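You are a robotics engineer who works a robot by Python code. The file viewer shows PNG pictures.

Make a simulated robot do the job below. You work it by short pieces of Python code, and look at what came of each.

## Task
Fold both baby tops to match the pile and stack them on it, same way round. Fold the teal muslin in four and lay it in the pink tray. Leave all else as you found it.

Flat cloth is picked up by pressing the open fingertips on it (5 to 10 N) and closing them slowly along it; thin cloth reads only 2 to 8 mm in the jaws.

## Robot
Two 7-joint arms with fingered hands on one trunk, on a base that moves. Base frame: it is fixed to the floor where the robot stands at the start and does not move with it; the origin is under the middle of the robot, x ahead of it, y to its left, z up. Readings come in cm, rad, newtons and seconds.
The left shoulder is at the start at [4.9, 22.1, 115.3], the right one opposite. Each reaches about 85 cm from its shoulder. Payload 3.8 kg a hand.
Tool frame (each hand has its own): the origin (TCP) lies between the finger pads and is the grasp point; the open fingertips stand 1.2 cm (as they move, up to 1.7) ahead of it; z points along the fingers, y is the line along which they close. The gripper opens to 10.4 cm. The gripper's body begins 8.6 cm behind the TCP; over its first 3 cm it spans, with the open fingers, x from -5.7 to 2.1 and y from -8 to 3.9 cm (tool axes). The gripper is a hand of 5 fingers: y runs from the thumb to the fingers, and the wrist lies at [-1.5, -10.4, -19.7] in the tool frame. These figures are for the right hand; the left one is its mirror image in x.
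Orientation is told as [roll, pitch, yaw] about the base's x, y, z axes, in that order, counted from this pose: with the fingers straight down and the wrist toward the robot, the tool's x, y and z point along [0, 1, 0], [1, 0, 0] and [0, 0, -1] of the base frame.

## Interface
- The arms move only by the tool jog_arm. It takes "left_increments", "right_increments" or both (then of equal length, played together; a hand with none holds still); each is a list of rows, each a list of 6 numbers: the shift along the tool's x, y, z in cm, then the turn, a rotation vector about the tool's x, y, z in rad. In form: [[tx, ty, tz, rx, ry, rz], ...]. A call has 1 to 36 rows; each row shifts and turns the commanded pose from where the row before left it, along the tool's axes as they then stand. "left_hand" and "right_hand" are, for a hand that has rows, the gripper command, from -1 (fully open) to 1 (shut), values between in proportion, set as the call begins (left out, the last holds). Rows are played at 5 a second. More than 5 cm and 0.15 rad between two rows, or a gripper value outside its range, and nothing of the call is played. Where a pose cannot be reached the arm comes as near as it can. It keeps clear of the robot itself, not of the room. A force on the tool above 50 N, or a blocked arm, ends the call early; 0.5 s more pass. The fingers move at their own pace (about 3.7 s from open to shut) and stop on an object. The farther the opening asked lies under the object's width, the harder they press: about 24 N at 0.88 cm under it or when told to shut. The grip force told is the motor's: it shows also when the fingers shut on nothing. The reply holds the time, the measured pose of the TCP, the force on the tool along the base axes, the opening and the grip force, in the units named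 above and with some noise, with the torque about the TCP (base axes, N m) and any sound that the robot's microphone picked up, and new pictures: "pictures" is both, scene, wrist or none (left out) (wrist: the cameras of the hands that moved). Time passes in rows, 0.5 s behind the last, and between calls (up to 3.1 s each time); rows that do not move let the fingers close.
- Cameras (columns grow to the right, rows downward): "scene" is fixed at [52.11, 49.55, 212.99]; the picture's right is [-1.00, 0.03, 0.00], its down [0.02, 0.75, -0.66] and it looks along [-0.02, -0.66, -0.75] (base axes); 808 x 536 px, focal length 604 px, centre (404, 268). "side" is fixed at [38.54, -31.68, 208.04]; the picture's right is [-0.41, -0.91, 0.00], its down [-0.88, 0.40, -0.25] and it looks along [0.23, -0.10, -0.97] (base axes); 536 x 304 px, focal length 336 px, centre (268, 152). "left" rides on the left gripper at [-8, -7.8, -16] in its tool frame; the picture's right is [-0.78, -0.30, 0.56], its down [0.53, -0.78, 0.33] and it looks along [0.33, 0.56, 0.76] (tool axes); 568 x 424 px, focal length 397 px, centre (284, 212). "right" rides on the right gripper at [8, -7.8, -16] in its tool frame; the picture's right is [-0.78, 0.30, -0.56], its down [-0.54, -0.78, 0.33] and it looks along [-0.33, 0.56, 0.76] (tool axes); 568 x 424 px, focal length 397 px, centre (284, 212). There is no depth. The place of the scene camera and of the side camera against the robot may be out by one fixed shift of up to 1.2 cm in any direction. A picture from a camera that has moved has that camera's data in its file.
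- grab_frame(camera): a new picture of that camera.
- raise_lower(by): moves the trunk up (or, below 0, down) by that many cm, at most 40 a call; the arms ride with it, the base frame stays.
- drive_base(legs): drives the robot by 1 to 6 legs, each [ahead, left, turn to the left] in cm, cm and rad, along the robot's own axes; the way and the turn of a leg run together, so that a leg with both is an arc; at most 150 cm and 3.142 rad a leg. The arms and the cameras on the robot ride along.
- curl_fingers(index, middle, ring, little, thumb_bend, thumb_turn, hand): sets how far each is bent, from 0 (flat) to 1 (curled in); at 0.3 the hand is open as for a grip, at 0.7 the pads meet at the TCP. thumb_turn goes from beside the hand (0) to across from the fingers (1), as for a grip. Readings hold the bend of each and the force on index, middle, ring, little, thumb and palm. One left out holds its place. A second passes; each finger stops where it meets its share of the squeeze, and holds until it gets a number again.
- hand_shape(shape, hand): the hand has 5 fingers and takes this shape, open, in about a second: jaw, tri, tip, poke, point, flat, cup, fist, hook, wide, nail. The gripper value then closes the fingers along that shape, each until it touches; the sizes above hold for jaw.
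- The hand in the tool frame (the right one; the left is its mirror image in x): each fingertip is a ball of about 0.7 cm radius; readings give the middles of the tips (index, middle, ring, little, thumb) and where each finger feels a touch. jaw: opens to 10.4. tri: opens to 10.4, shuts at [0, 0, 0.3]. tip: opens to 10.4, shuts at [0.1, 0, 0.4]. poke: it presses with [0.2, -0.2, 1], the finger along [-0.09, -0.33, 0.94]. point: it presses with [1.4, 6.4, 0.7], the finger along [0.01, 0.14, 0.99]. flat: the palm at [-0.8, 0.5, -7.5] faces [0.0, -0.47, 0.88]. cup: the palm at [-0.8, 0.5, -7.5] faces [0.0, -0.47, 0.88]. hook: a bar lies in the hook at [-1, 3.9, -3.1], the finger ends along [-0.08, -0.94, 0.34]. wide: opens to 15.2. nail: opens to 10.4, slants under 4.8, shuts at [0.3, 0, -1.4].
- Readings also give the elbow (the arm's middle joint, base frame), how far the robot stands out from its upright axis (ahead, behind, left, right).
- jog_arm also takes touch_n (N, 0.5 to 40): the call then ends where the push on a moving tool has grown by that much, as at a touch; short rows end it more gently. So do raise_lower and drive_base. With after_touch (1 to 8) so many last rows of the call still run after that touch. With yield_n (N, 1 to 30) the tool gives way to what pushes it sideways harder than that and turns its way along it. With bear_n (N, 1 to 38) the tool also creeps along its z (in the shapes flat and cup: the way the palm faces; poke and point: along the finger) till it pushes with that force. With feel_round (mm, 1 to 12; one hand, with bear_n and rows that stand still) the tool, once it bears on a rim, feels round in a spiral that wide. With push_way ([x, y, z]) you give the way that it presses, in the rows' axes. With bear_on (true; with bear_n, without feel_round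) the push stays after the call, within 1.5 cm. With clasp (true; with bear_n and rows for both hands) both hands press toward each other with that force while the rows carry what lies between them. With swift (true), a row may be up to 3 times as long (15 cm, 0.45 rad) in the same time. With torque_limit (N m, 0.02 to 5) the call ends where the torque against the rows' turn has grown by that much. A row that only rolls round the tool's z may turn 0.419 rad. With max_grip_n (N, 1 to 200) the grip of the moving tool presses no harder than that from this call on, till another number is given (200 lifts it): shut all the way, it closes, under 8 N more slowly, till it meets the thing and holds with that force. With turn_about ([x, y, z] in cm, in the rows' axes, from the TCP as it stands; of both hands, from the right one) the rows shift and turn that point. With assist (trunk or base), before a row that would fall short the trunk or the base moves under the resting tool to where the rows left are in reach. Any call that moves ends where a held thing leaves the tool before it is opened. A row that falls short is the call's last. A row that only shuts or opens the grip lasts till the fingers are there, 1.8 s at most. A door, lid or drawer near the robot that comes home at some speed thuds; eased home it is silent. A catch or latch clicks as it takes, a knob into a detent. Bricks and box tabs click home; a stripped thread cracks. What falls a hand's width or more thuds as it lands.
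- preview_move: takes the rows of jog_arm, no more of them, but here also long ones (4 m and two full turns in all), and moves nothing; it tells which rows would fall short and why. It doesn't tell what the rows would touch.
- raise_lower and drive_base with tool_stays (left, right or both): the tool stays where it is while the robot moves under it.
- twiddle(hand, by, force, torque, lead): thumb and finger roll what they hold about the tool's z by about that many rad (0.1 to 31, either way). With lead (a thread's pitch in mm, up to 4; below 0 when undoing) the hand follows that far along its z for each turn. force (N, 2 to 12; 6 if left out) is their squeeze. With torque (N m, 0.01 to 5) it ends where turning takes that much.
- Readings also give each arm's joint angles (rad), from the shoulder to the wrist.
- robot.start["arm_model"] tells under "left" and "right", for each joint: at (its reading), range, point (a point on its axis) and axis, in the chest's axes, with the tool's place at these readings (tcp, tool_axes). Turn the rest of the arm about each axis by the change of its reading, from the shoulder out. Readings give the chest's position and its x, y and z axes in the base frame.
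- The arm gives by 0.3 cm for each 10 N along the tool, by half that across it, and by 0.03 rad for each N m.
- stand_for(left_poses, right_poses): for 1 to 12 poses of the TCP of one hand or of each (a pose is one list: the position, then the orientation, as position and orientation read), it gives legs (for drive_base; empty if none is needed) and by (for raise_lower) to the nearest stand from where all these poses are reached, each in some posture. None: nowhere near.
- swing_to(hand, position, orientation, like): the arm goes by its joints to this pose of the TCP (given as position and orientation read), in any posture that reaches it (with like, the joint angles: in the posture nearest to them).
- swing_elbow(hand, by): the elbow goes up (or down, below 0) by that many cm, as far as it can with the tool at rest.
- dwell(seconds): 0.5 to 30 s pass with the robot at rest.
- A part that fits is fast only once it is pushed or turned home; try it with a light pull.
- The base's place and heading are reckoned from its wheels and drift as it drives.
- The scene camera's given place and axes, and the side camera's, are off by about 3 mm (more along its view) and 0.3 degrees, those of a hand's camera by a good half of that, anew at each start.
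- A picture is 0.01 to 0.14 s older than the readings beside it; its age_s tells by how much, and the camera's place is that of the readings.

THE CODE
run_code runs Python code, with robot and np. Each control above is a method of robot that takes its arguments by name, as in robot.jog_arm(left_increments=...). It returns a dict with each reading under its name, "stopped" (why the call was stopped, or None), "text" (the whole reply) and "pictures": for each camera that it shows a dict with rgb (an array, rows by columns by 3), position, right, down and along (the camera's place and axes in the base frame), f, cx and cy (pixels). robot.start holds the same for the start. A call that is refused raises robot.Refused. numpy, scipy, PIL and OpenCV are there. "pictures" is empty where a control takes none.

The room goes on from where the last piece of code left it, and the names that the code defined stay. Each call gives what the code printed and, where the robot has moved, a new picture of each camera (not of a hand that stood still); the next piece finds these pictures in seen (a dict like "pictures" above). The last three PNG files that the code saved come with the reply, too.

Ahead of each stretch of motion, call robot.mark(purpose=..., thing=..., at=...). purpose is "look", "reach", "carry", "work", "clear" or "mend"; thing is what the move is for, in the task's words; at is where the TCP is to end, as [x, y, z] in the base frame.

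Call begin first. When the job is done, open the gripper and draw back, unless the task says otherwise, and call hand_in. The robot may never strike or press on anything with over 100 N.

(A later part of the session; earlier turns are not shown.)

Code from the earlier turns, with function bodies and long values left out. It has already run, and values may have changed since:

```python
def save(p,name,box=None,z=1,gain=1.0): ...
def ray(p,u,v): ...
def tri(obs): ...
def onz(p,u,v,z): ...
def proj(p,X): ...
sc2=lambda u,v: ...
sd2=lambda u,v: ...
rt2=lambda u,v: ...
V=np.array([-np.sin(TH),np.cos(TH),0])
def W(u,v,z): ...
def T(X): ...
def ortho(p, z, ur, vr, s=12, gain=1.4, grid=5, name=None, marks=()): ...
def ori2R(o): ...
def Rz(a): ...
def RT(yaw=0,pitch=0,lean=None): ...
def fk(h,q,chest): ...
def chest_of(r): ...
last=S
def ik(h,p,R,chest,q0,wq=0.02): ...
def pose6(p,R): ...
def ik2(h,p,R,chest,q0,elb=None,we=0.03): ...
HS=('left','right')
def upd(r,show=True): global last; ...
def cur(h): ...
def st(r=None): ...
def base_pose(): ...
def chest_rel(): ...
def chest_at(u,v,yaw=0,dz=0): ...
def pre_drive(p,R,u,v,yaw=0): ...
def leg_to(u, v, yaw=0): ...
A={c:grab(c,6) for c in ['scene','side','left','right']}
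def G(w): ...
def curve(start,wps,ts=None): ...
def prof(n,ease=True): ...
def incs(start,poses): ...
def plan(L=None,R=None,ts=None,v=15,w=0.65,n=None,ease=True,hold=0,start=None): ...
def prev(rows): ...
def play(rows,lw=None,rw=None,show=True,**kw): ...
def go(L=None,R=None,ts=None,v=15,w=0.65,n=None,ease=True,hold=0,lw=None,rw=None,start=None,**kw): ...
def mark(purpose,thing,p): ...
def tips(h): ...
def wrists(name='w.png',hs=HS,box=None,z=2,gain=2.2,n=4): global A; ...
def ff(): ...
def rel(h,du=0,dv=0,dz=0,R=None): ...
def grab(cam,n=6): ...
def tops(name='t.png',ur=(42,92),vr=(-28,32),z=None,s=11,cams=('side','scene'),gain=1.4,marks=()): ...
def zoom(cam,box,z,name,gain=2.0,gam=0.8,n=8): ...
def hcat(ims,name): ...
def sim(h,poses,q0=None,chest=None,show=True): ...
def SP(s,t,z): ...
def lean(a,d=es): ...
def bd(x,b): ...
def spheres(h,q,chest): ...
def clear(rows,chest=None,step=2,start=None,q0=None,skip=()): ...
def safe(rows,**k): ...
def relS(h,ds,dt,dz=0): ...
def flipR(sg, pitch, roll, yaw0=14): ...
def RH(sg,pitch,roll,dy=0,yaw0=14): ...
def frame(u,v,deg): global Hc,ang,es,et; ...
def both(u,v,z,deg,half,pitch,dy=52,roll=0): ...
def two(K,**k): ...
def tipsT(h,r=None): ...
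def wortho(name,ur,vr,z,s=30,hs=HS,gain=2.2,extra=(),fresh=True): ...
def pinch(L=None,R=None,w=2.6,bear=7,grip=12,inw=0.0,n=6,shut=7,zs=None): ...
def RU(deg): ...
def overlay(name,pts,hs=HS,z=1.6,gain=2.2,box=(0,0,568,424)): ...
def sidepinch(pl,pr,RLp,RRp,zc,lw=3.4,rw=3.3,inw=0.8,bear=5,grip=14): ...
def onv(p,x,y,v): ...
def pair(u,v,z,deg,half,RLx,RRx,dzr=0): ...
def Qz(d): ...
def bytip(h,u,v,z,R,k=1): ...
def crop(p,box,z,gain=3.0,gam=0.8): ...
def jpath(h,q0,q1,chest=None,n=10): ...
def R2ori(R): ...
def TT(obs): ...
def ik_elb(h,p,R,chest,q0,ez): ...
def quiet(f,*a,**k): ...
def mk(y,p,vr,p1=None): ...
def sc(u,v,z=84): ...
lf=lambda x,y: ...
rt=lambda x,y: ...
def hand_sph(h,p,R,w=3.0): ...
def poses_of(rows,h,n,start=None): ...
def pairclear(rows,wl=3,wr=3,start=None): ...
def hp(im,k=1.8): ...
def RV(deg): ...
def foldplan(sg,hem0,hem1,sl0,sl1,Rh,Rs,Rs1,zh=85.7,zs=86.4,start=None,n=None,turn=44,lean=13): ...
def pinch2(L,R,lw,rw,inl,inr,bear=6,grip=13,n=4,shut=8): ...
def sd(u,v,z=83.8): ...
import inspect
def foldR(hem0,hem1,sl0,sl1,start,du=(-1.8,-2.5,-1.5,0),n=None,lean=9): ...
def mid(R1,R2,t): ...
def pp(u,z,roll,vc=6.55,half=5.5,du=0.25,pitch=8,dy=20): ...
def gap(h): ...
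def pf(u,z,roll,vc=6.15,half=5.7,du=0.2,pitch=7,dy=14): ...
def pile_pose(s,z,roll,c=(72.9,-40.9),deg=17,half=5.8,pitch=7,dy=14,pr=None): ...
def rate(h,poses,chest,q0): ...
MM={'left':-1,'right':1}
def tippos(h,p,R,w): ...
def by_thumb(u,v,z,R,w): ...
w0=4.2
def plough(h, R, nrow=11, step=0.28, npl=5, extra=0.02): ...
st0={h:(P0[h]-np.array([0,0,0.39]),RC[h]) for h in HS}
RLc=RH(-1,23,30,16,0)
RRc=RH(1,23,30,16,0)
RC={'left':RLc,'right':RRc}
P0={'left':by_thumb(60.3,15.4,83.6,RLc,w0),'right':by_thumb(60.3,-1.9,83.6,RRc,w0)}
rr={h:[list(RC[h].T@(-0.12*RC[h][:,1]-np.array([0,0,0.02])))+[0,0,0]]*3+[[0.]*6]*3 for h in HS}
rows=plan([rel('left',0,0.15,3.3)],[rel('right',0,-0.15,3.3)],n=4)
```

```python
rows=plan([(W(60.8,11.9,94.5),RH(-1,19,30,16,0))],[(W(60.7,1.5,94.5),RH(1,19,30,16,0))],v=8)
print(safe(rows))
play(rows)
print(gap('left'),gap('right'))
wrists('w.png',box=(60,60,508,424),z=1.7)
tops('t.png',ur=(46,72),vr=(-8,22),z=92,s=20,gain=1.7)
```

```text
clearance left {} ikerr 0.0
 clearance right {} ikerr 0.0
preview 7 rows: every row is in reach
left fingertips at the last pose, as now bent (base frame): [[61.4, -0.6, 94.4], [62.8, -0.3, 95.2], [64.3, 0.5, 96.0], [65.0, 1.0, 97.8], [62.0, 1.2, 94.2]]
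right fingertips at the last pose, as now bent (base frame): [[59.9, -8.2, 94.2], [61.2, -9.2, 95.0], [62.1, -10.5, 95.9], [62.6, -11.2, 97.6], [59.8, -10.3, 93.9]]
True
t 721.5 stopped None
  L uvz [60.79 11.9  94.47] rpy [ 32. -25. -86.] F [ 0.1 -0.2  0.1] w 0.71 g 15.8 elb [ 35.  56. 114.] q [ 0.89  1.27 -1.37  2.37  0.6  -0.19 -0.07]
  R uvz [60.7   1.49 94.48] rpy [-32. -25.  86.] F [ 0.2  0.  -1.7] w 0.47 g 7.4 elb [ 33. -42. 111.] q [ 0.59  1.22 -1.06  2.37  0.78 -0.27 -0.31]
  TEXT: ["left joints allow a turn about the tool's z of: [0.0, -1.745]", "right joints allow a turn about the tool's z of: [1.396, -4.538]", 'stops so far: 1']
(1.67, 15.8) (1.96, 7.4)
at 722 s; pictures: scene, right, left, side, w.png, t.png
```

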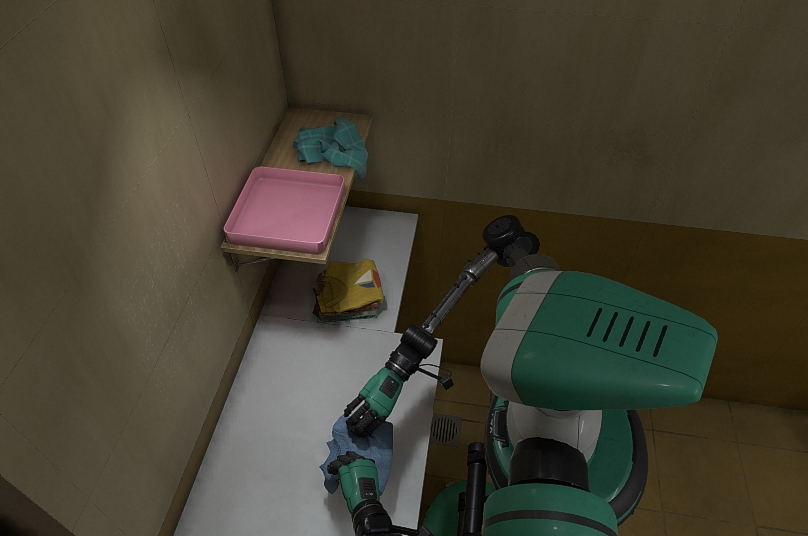

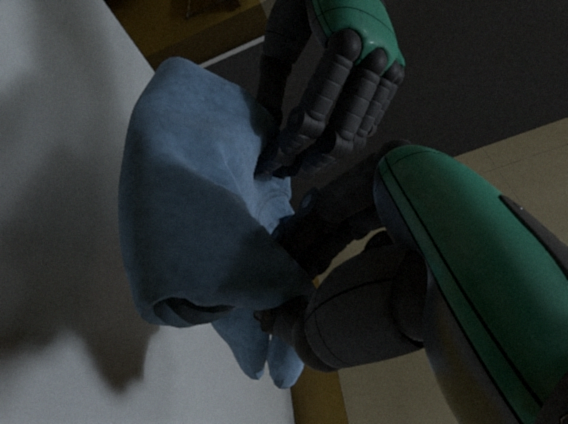

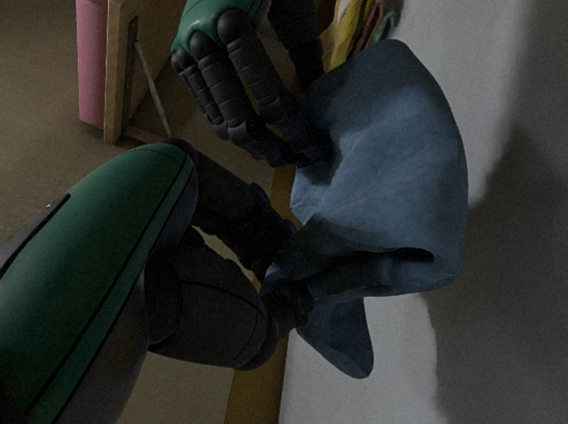

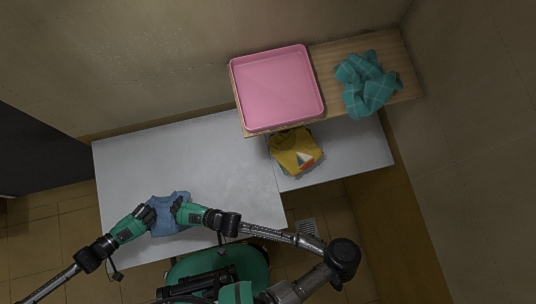

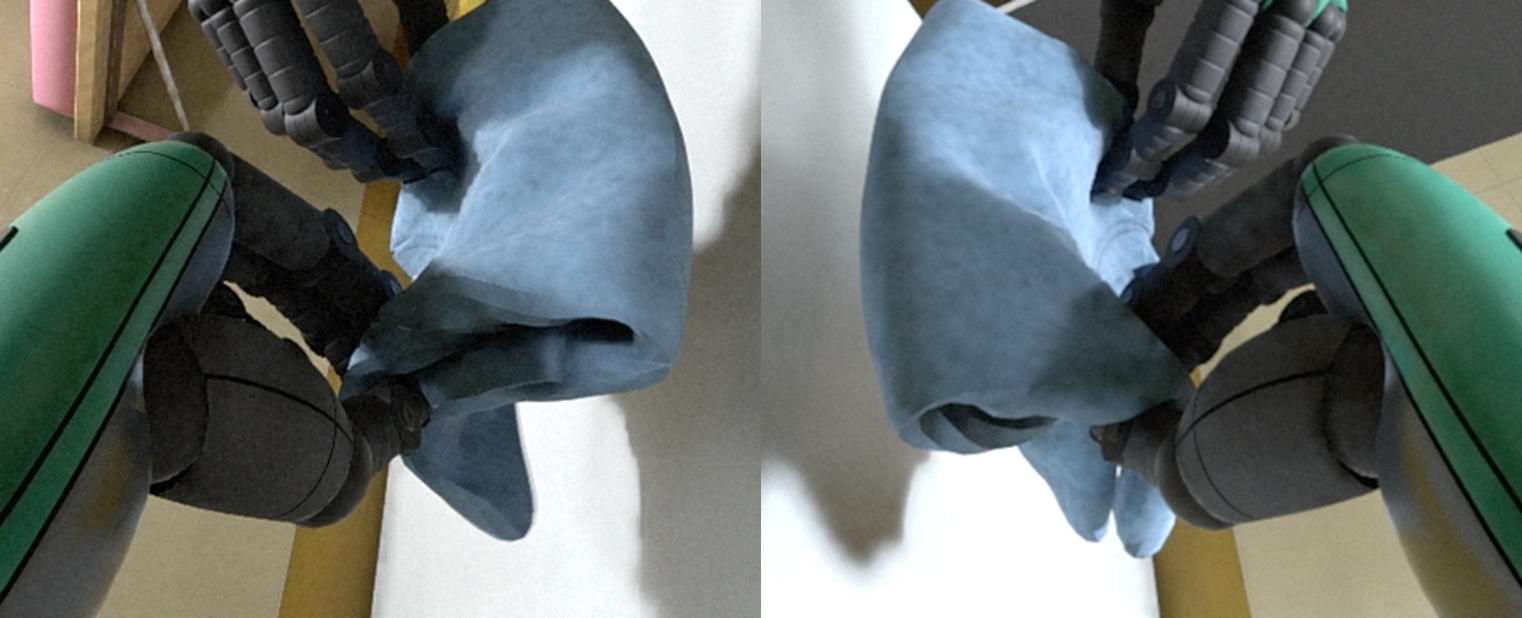

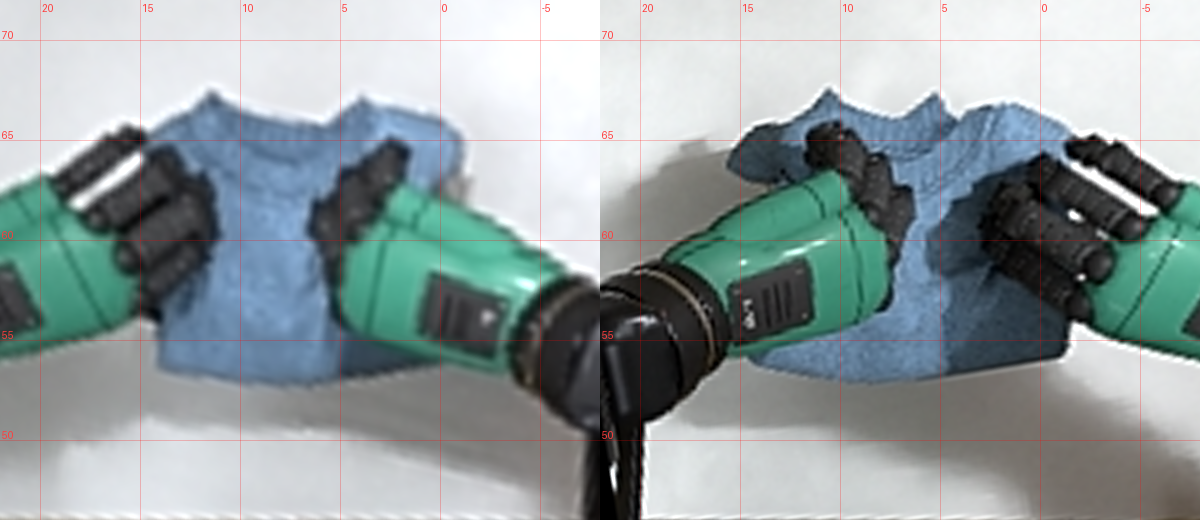

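```python
print(TT(tri([(A['left'],(355,378)),(A['scene'],(330,492))])) if False else '')
leg=leg_to(23.1,-16,0);print(leg)
r=upd(robot.drive_base(legs=[leg]))
print(gap('left'),gap('right'))
def pq(s,z,roll=30,c=(72.3,-41.2),deg=17,half=5.25,pl_=17,pr_=17,dyl=16,dyr=22):
    d=np.array([np.cos(np.radians(deg)),np.sin(np.radians(deg))]);n=np.array([-d[1],d[0]]);m=np.array(c)+s*d
    return (W(*(m+half*n),z),RH(-1,pl_,roll,dyl,deg)),(W(*(m-half*n),z),RH(1,pr_,roll,dyr,deg))
K=[pq(0,96,31,(66,-28),7),pq(2.0,96,32)]
rows=plan([k[0] for k in K],[k[1] for k in K],v=12)
print(pairclear(rows,0.5,0.5),safe(rows))
K2=K+[pq(3.0,94.3,32),pq(1.0,90.5,30)]
r2=plan([k[0] for k in K2],[k[1] for k in K2],v=12);print(safe(r2))
sim('left',[k[0] for k in K2]);sim('right',[k[1] for k in K2])
```

```text
[0.6994198432346695, -22.38781470385247, -0.0005142422074102815]
t 724.5 stopped None
  L uvz [ 61.34 -10.91  94.46] rpy [ 32. -24. -86.] F [ 0.1 -0.5  0.2] w 0.71 g 15.4 elb [ 35.  33. 114.] q [ 0.89  1.27 -1.37  2.37  0.6  -0.19 -0.07]
  R uvz [ 61.24 -21.33  94.43] rpy [-32. -25.  86.] F [ 0.1  0.1 -1.3] w 0.47 g 7.8 elb [ 34. -65. 111.] q [ 0.59  1.22 -1.06  2.37  0.77 -0.27 -0.31]
  TEXT: ['stops so far: 1']
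(1.67, 15.4) (1.96, 7.8)
 hand-hand (4.0, 'pip', 'pip', 8)
 clearance left {} ikerr 0.0
 clearance right {'shelf': (np.float64(2.9), 'wrist', 16), 'rwall': (np.float64(3.5), 'elbow', 8)} ikerr 0.0
preview 17 rows: every row is in reach
left fingertips at the last pose, as now bent (base frame): [[65.0, -49.4, 95.9], [66.2, -48.6, 96.6], [67.4, -47.4, 97.6], [67.8, -46.9, 99.5], [65.0, -47.6, 95.8]]
right fingertips at the last pose, as now bent (base frame): [[66.0, -57.2, 95.8], [67.5, -57.9, 96.6], [68.6, -59.0, 97.5], [69.2, -59.7, 99.2], [66.4, -59.3, 95.4]]
4.0 True
 clearance left {} ikerr 0.0
 clearance right {'shelf': (np.float64(2.9), 'wrist', 18), 'rwall': (np.float64(3.5), 'elbow', 10)} ikerr 0.0
preview 37 rows: every row is in reach
left fingertips at the last pose, as now bent (base frame): [[64.0, -49.5, 90.4], [65.2, -48.8, 91.1], [66.4, -47.6, 92.0], [66.9, -47.0, 93.9], [64.0, -47.7, 90.3]]
right fingertips at the last pose, as now bent (base frame): [[65.0, -57.3, 90.3], [66.5, -58.0, 91.1], [67.7, -59.2, 91.9], [68.3, -59.8, 93.6], [65.3, -59.4, 89.9]]
True
[ 65. -23.  96.] q [ 0.6   0.63 -1.02  2.22  0.33 -0.77 -0.07] err 0.0 elb [ 40.  21. 101.] wr [ 53.  -9. 108.]
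[ 73. -36.  96.] q [ 0.98  0.17 -1.32  1.71  0.05 -0.88  0.37] err 0.0 elb [ 50.   8. 104.] wr [ 58. -24. 108.]
[ 74. -35.  94.] q [ 0.96  0.17 -1.33  1.66  0.03 -0.83  0.38] err 0.0 elb [ 50.   8. 104.] wr [ 59. -24. 106.]
[ 72. -36.  90.] q [ 0.86  0.16 -1.34  1.64 -0.05 -0.8   0.4 ] err 0.0 elb [ 48.   7. 101.] wr [ 57. -24. 103.]
[ 67. -33.  96.] q [-0.09  0.71  0.08  2.13  1.61 -0.98 -1.41] err 0.0 elb [ 26. -58.  99.] wr [ 57. -50. 107.]
[ 76. -46.  96.] q [ 0.42  0.77 -0.04  1.4   1.93 -1.4  -1.84] err 0.0 elb [ 36. -59. 103.] wr [ 69. -64. 107.]
[ 77. -45.  94.] q [ 0.45  0.74 -0.07  1.34  1.91 -1.4  -1.89] err 0.0 elb [ 37. -58. 102.] wr [ 69. -63. 105.]
[ 75. -46.  90.] q [ 0.37  0.73 -0.05  1.33  1.9  -1.4  -1.94] err 0.0 elb [ 36. -58. 102.] wr [ 68. -64. 102.]
at 725 s; pictures: scene, right, left, side
```

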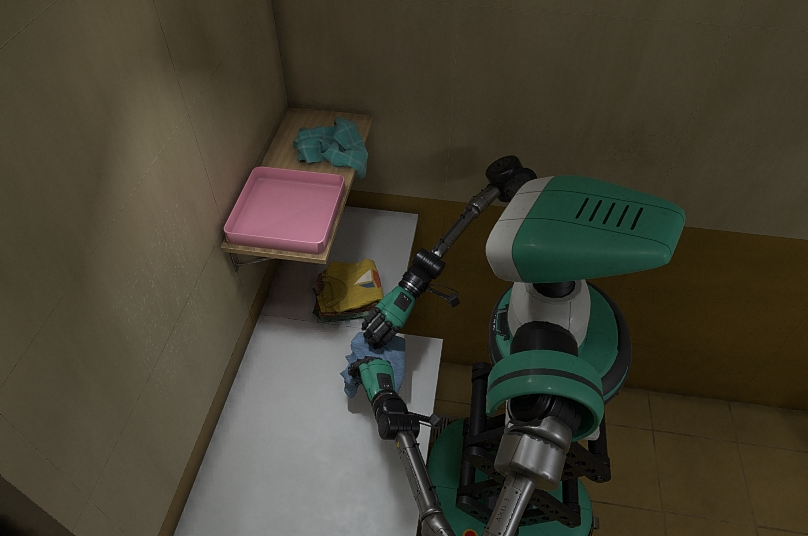

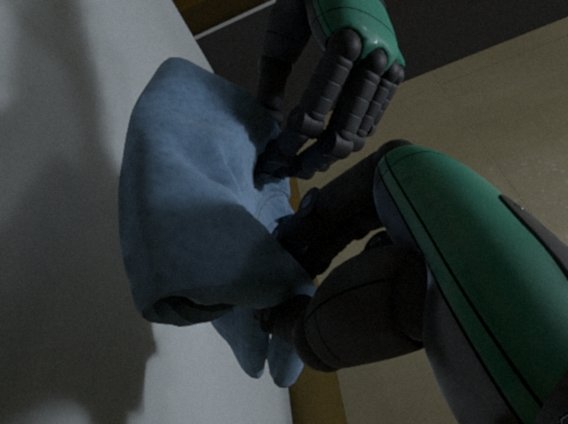

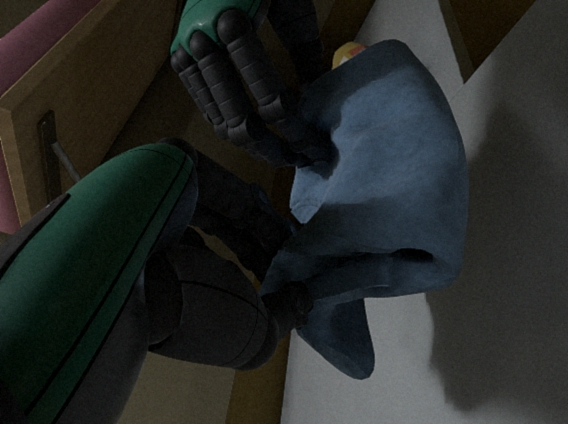

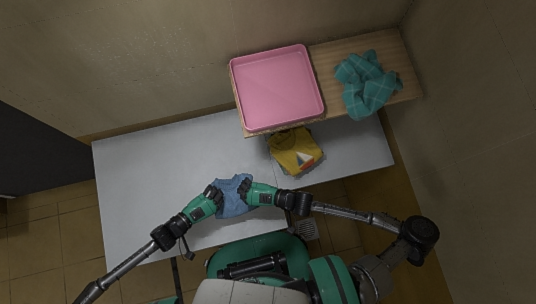

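```python
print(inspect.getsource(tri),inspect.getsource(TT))
for c in ('left','right','scene','side'): A[c]=grab(c,4)
try:
    print(TT(('left',(357,379)),('scene',(349,398))))
except Exception as e: print(e)
a=crop(A['scene'],(320,300,430,420),7,2.0,0.8);a.save('z.png')
```

```text
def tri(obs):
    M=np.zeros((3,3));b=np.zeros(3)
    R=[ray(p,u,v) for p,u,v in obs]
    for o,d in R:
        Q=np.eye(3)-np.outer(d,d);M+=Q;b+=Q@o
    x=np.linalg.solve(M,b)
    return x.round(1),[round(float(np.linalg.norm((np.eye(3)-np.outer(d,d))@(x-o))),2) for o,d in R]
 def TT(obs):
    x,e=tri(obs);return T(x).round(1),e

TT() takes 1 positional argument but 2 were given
at 725 s; pictures: z.png
```

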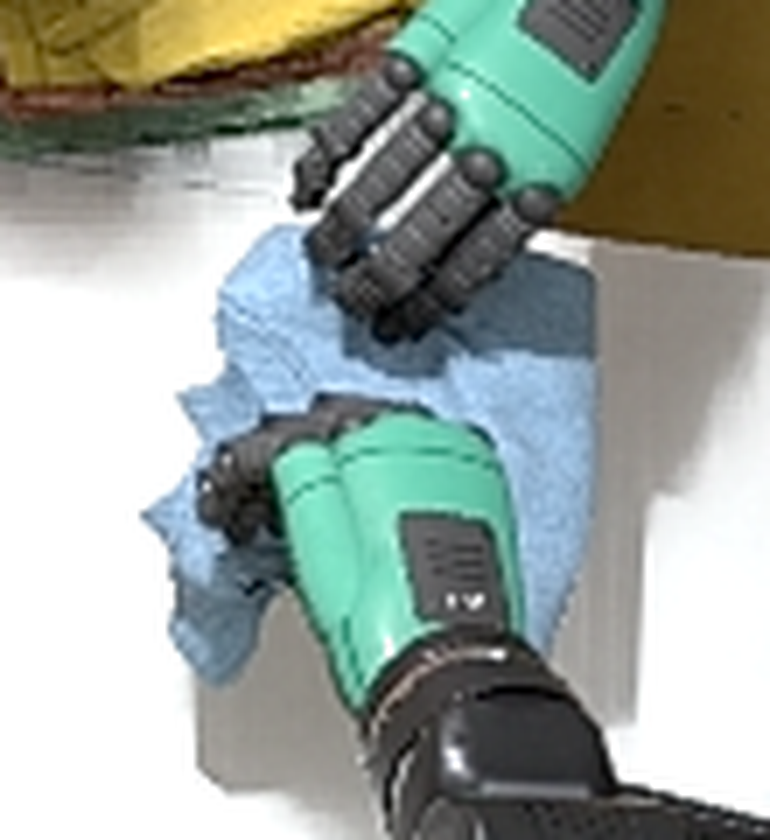

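```python
print('hem corner',TT([(A['left'],368,376),(A['scene'],350.5,397.5)]))
print('crease right',TT([(A['right'],150,320),(A['scene'],404.5,338)]))
n=len(rows['left']);k=n//2
play({h:rows[h][:k] for h in HS});rest={h:rows[h][k:] for h in HS}
print(gap('left'),gap('right'),safe(rest))
```

```text
hem corner (array([65.2, -8.7, 87.9]), [0.37, 0.37])
crease right (array([ 55.3, -24.3,  91.6]), [0.29, 0.29])
t 727.0 stopped None
  L uvz [ 64.94 -21.79  96.04] rpy [ 32. -23. -79.] F [ 0.6 -0.1  0.2] w 0.71 g 16.1 elb [ 43.  24. 105.] q [ 0.79  0.74 -1.2   2.24  0.3  -0.69  0.13]
  R uvz [ 66.17 -32.21  96.09] rpy [-32. -25.  87.] F [ 0.   0.3 -1.1] w 0.47 g 7.4 elb [ 31. -67. 118.] q [ 0.62  1.46 -0.96  2.17  2.53 -0.32 -1.93]
  TEXT: ["left joints allow a turn about the tool's z of: [4.538, -1.571]", "right joints allow a turn about the tool's z of: [0.175, -3.84]", 'stops so far: 1']
 clearance left {} ikerr 0.0
 clearance right {'shelf': (np.float64(2.8), 'wrist', 8), 'rwall': (np.float64(3.5), 'elbow', 0)} ikerr 0.0
preview 9 rows: every row is in reach
left fingertips at the last pose, as now bent (base frame): [[65.0, -49.4, 95.9], [66.2, -48.6, 96.6], [67.4, -47.4, 97.6], [67.8, -46.9, 99.5], [65.0, -47.6, 95.8]]
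right fingertips at the last pose, as now bent (base frame): [[66.0, -57.2, 95.8], [67.5, -57.9, 96.6], [68.6, -59.0, 97.5], [69.2, -59.7, 99.2], [66.4, -59.3, 95.4]]
(1.67, 16.1) (1.96, 7.4) True
at 728 s; pictures: scene, right, left, side
```

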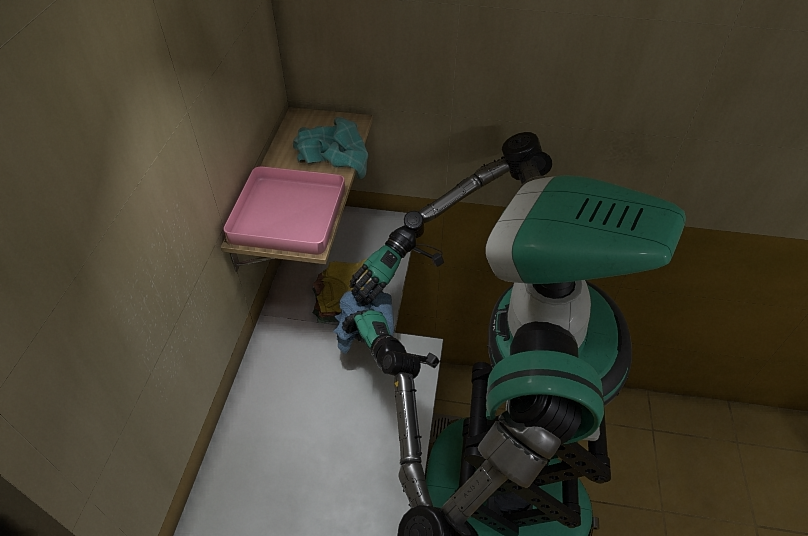

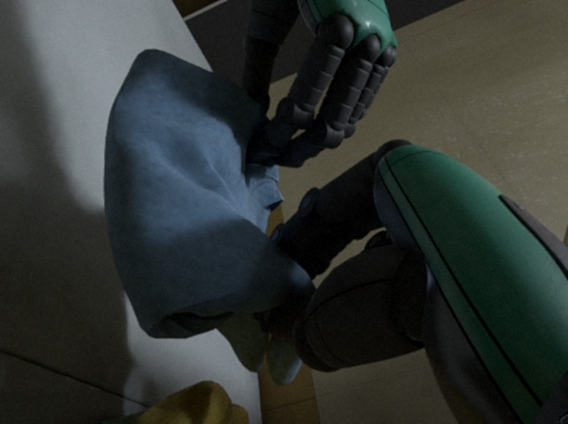

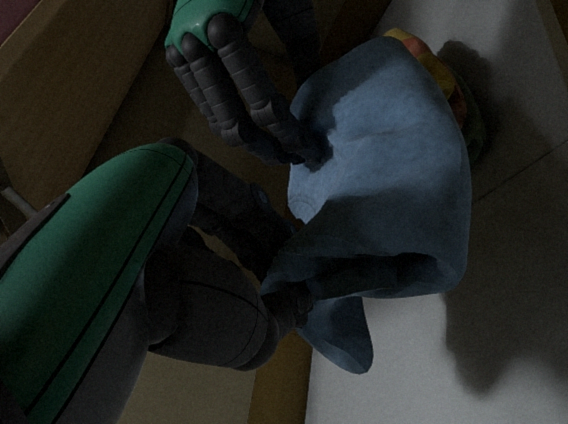

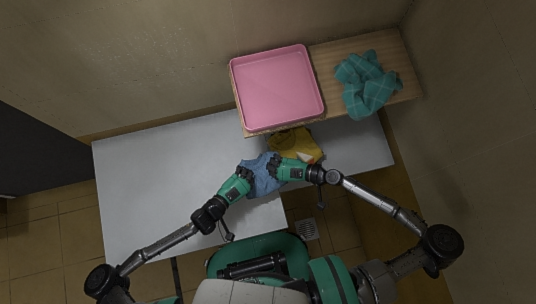

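```python
play(rest)
print(gap('left'),gap('right'))
A['side']=grab('side',8);A['scene']=grab('scene',8)
mk=[T(cur(h)[0])[:2] for h in HS]
hcat([ortho(A[c],94,(56,90),(-60,-24),18,2.0,marks=mk) for c in ('side','scene')],'p.png')
wrists('w.png',box=(0,0,568,424),z=1.4,gain=2.8)
```

```text
t 730.0 stopped None
  L uvz [ 72.65 -35.47  96.09] rpy [ 34. -23. -69.] F [0.6 0.1 0.3] w 0.68 g 16.0 elb [ 48.   7. 102.] q [ 0.86  0.14 -1.22  1.71  0.03 -0.89  0.24]
  R uvz [ 75.73 -45.46  96.02] rpy [-33. -26.  97.] F [-0.1  0.3 -1.4] w 0.47 g 6.9 elb [ 36. -65. 113.] q [ 0.8   1.2  -0.89  1.41  2.59 -1.06 -2.12]
  TEXT: ["left joints allow a turn about the tool's z of: [2.269, -0.873]", "right joints allow a turn about the tool's z of: [1.571, -1.571]", 'stops so far: 1']
(1.67, 16.0) (1.96, 6.9)
at 730 s; pictures: scene, right, left, side, p.png, w.png
```

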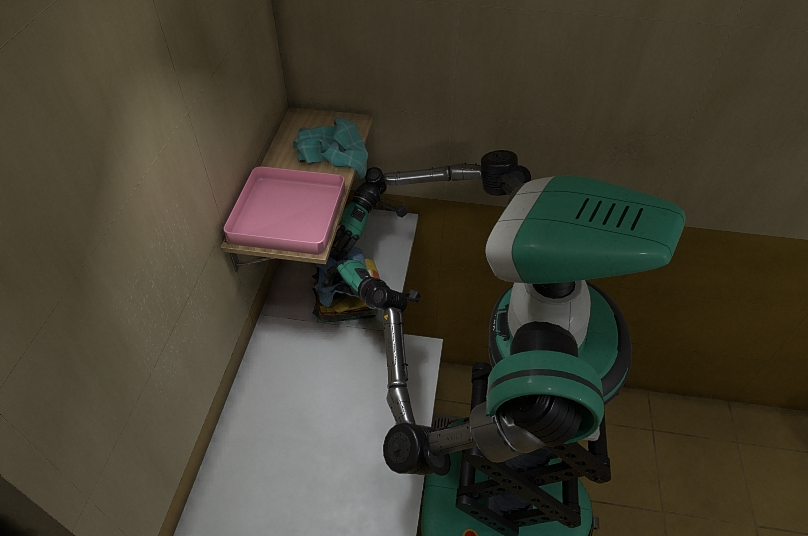

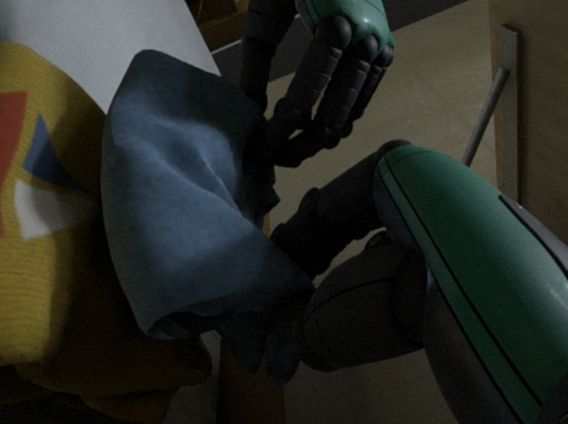

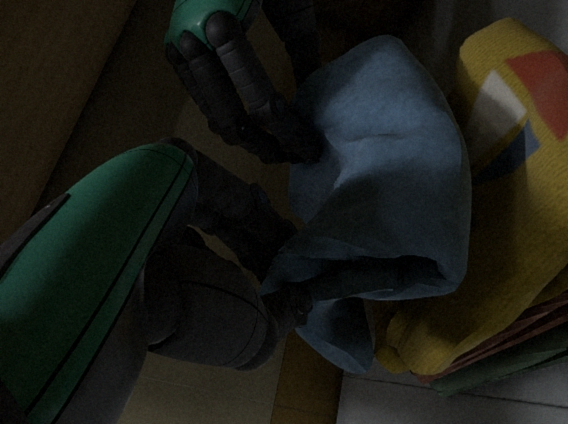

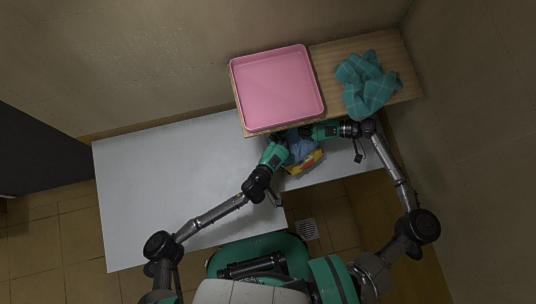

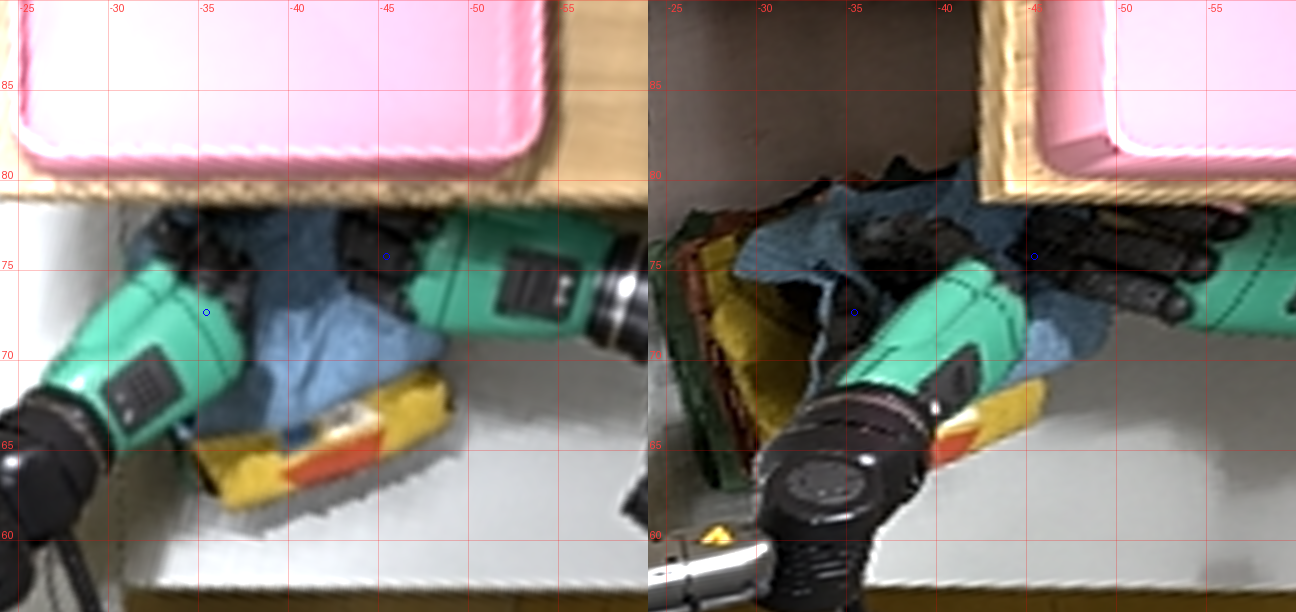

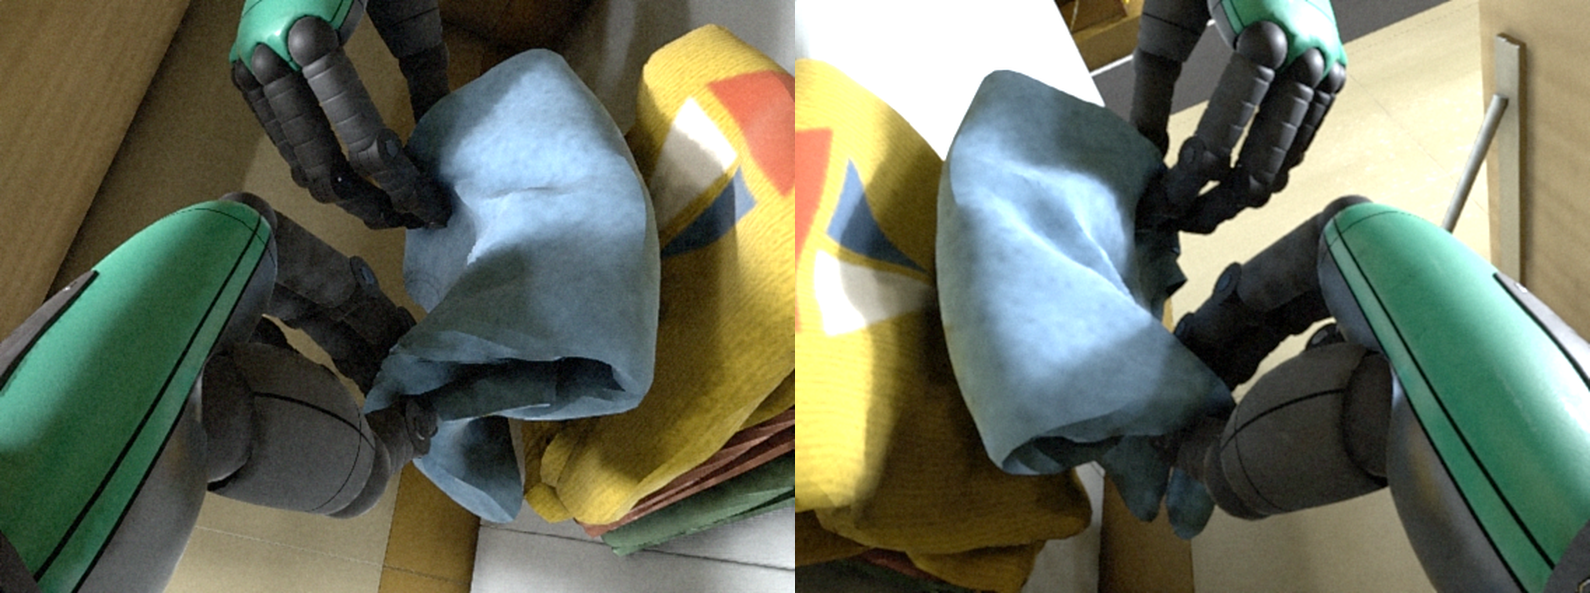

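```python
Lc,Rc=A['left'],A['right']
print('sail tip',TT([(Lc,463,183),(Rc,96,193)]))
print('blue sail left corner',TT([(Lc,527,121),(Rc,37,115)]),TT([(Lc,537,148),(Rc,37,115)]))
print('white/red corner',TT([(Lc,492,71),(Rc,21,238)]))
print('crease L',TT([(Lc,455,293),(Rc,146,50)]),'crease R',TT([(Lc,390,36),(Rc,148,337)]))
hcat([ortho(A[c],88.5,(58,86),(-56,-26),16,2.6) for c in ('left','right','side')],'o.png')
```

```text
sail tip (array([ 69.3, -42. ,  89.3]), [0.02, 0.02])
blue sail left corner (array([ 65. , -42.6,  90. ]), [0.1, 0.1]) (array([ 65.1, -41.6,  89.3]), [0.1, 0.1])
white/red corner (array([ 67.3, -47.3,  89.5]), [0.14, 0.14])
crease L (array([ 65.7, -34.9,  92.7]), [0.21, 0.21]) crease R (array([ 70.3, -50.8,  93.7]), [0.09, 0.09])
at 730 s; pictures: o.png
```

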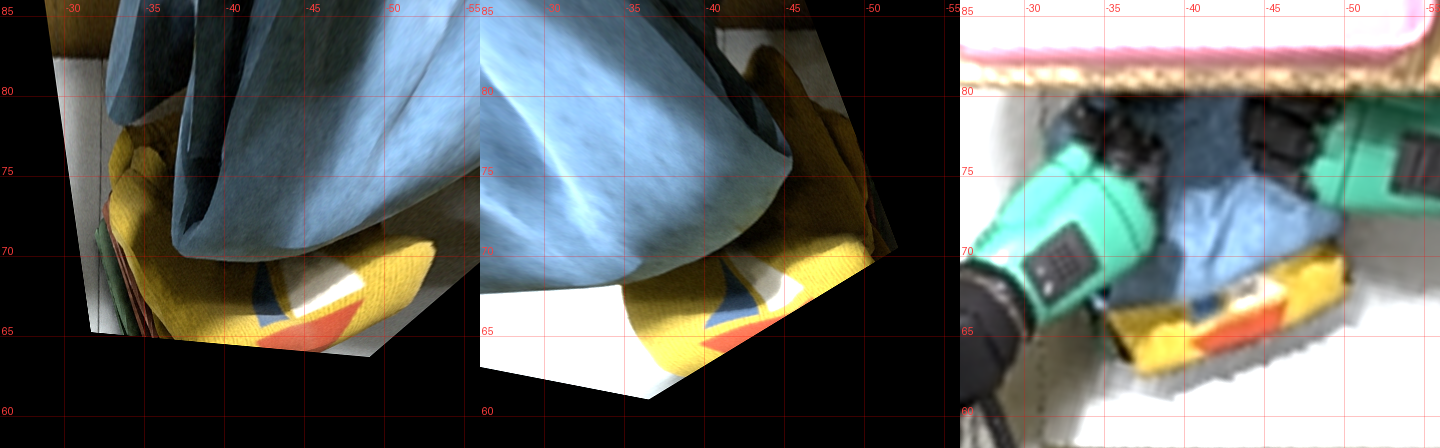

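```python
K=[pq(2.7,94.8,32),pq(2.0,92.6,31),pq(0.1,90.3,29,half=5.35)]
rows=plan([k[0] for k in K],[k[1] for k in K],v=6)
ok=safe(rows);print(ok)
mark('carry','folded blue top onto the pile',K[-1][0][0])
play(rows)
A['side']=grab('side',8);A['scene']=grab('scene',8)
hcat([ortho(A[c],90.5,(56,90),(-60,-24),18,2.0) for c in ('side','scene')],'p.png')
wrists('w.png',box=(0,0,568,424),z=1.4,gain=2.8)
```

```text
clearance left {} ikerr 0.0
 clearance right {'shelf': (np.float64(3.0), 'wrist', 0)} ikerr 0.0
preview 10 rows: every row is in reach
left fingertips at the last pose, as now bent (base frame): [[63.1, -49.6, 90.1], [64.4, -48.9, 90.8], [65.5, -47.7, 91.7], [66.1, -47.1, 93.5], [63.1, -47.8, 90.0]]
right fingertips at the last pose, as now bent (base frame): [[64.1, -57.7, 90.1], [65.6, -58.4, 90.8], [66.8, -59.5, 91.7], [67.5, -60.2, 93.4], [64.5, -59.8, 89.7]]
True
t 732.7 stopped None
  L uvz [ 70.84 -36.05  90.23] rpy [ 30. -22. -67.] F [ 1.3 -0.7  2.1] w 0.68 g 16.2 elb [46.  7. 99.] q [ 0.76  0.12 -1.24  1.65 -0.05 -0.81  0.29]
  R uvz [ 74.   -46.29  90.32] rpy [-30. -26.  96.] F [1.1 0.4 0.7] w 0.47 g 7.3 elb [ 36. -64. 112.] q [ 0.71  1.16 -0.89  1.34  2.58 -1.09 -2.2 ]
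  TEXT: ["left joints allow a turn about the tool's z of: [2.269, -0.873]", "right joints allow a turn about the tool's z of: [1.745, -1.571]", 'stops so far: 1']
at 734 s; pictures: scene, right, left, side, p.png, w.png
```

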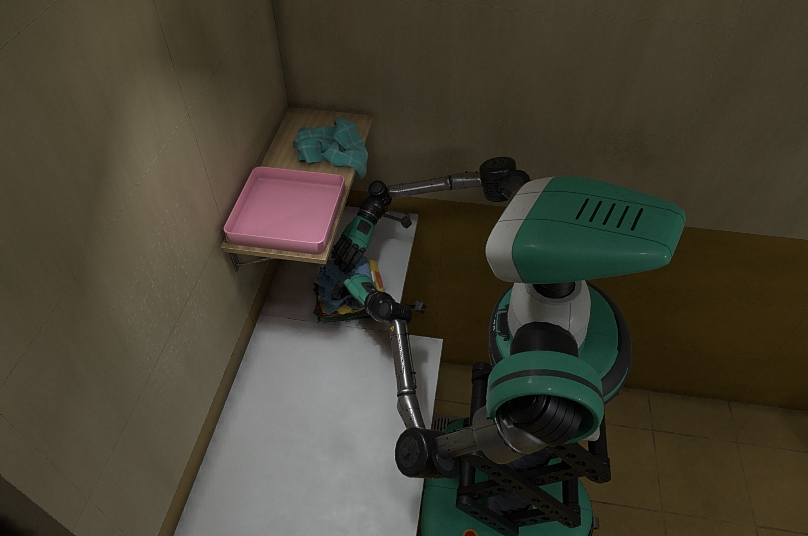

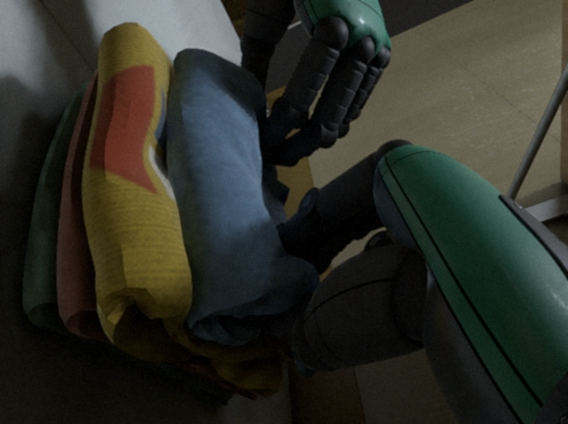

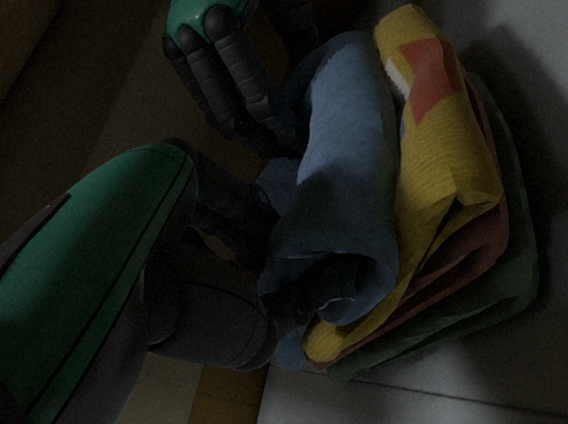

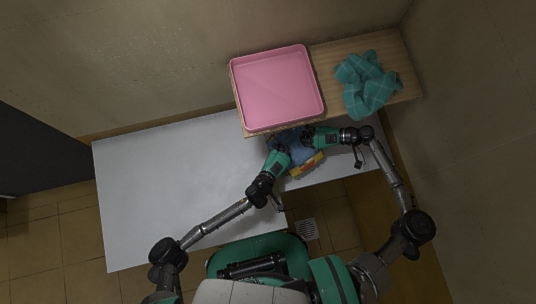

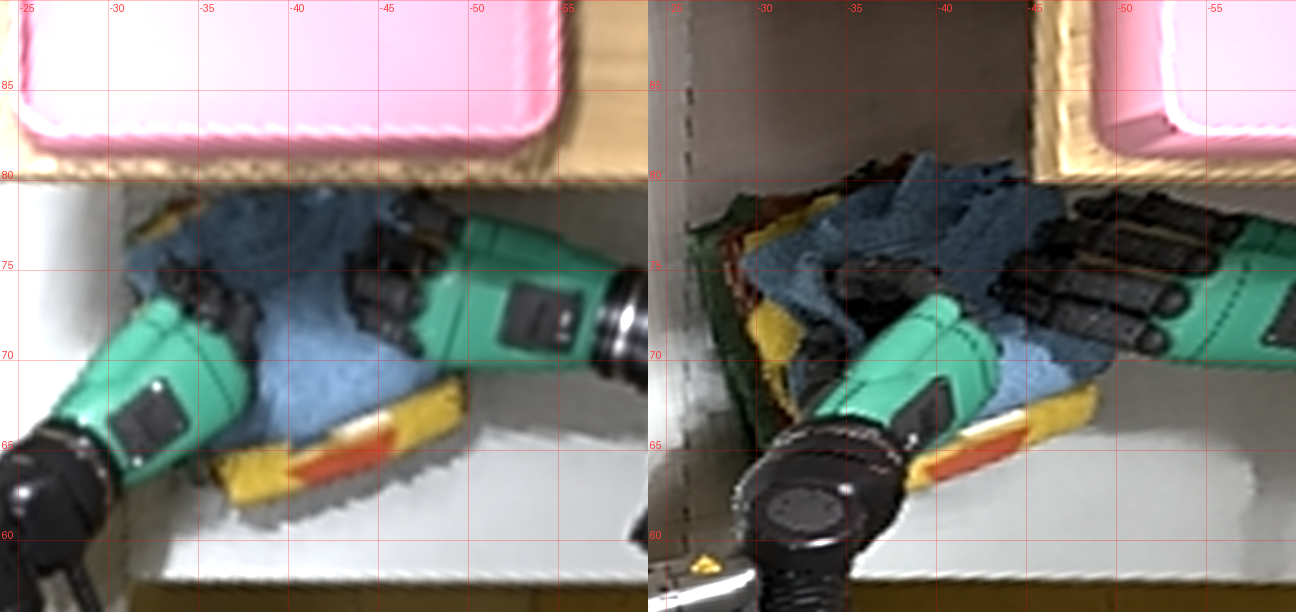

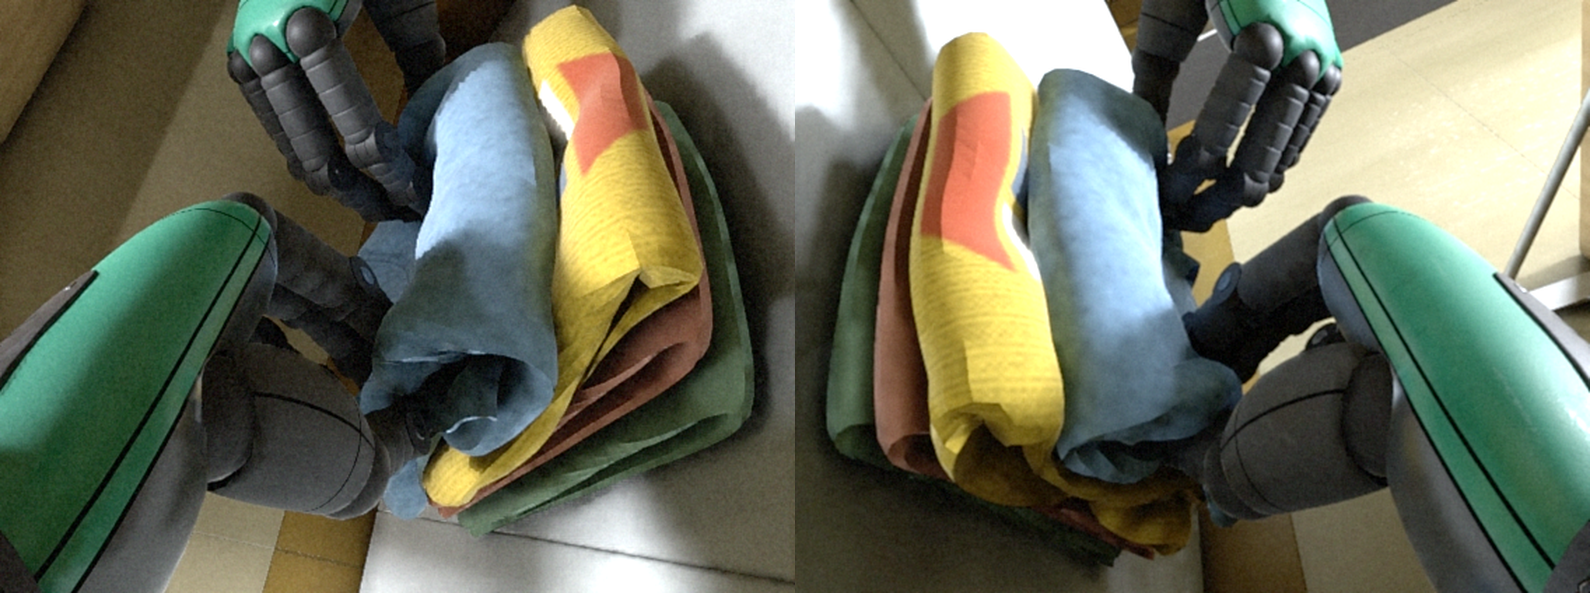

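```python
K=[pq(0.3,90.9,29,half=6.1),pq(0.3,91.7,29,half=7.4),pq(0.2,93.6,29,half=9.0,pl_=14,pr_=12)]
rows=plan([k[0] for k in K],[k[1] for k in K],n=11)
ok=safe(rows);print(ok)
if ok:
    mark('clear','blue top on the pile',K[-1][0][0])
    play(rows,lw=3.4,rw=3.4)
    A['side']=grab('side',8);A['scene']=grab('scene',8)
    hcat([ortho(A[c],90.5,(56,90),(-60,-24),18,2.0) for c in ('side','scene')],'p.png')
    wrists('w.png',box=(0,0,568,424),z=1.4,gain=2.8)
```

```text
clearance left {} ikerr 0.0
 clearance right {'shelf': (np.float64(3.5), 'wrist', 10)} ikerr 0.0
preview 11 rows: every row is in reach
left fingertips at the last pose, as now bent (base frame): [[62.8, -46.0, 93.4], [64.0, -45.2, 94.1], [65.2, -44.0, 95.0], [65.8, -43.5, 96.9], [62.7, -44.2, 93.4]]
right fingertips at the last pose, as now bent (base frame): [[64.7, -61.3, 93.4], [66.2, -62.0, 94.0], [67.3, -63.1, 94.9], [68.0, -63.7, 96.7], [64.9, -63.4, 93.1]]
True
t 737.0 stopped None
  L uvz [ 69.88 -32.49  93.6 ] rpy [ 30. -20. -66.] F [ 0.3 -0.2  0.3] w 3.5 g 0.1 elb [ 46.  10. 100.] q [ 0.8   0.22 -1.23  1.83  0.04 -0.96  0.26]
  R uvz [ 75.12 -49.77  93.62] rpy [-29. -21.  93.] F [-0.1  0.1 -1.1] w 3.38 g 0.2 elb [ 36. -65. 114.] q [ 0.82  1.23 -0.92  1.34  2.51 -1.1  -2.09]
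  TEXT: ["left joints allow a turn about the tool's z of: [2.793, -1.047]", "right joints allow a turn about the tool's z of: [1.571, -1.571]", 'stops so far: 1']
at 737 s; pictures: scene, right, left, side, p.png, w.png
```

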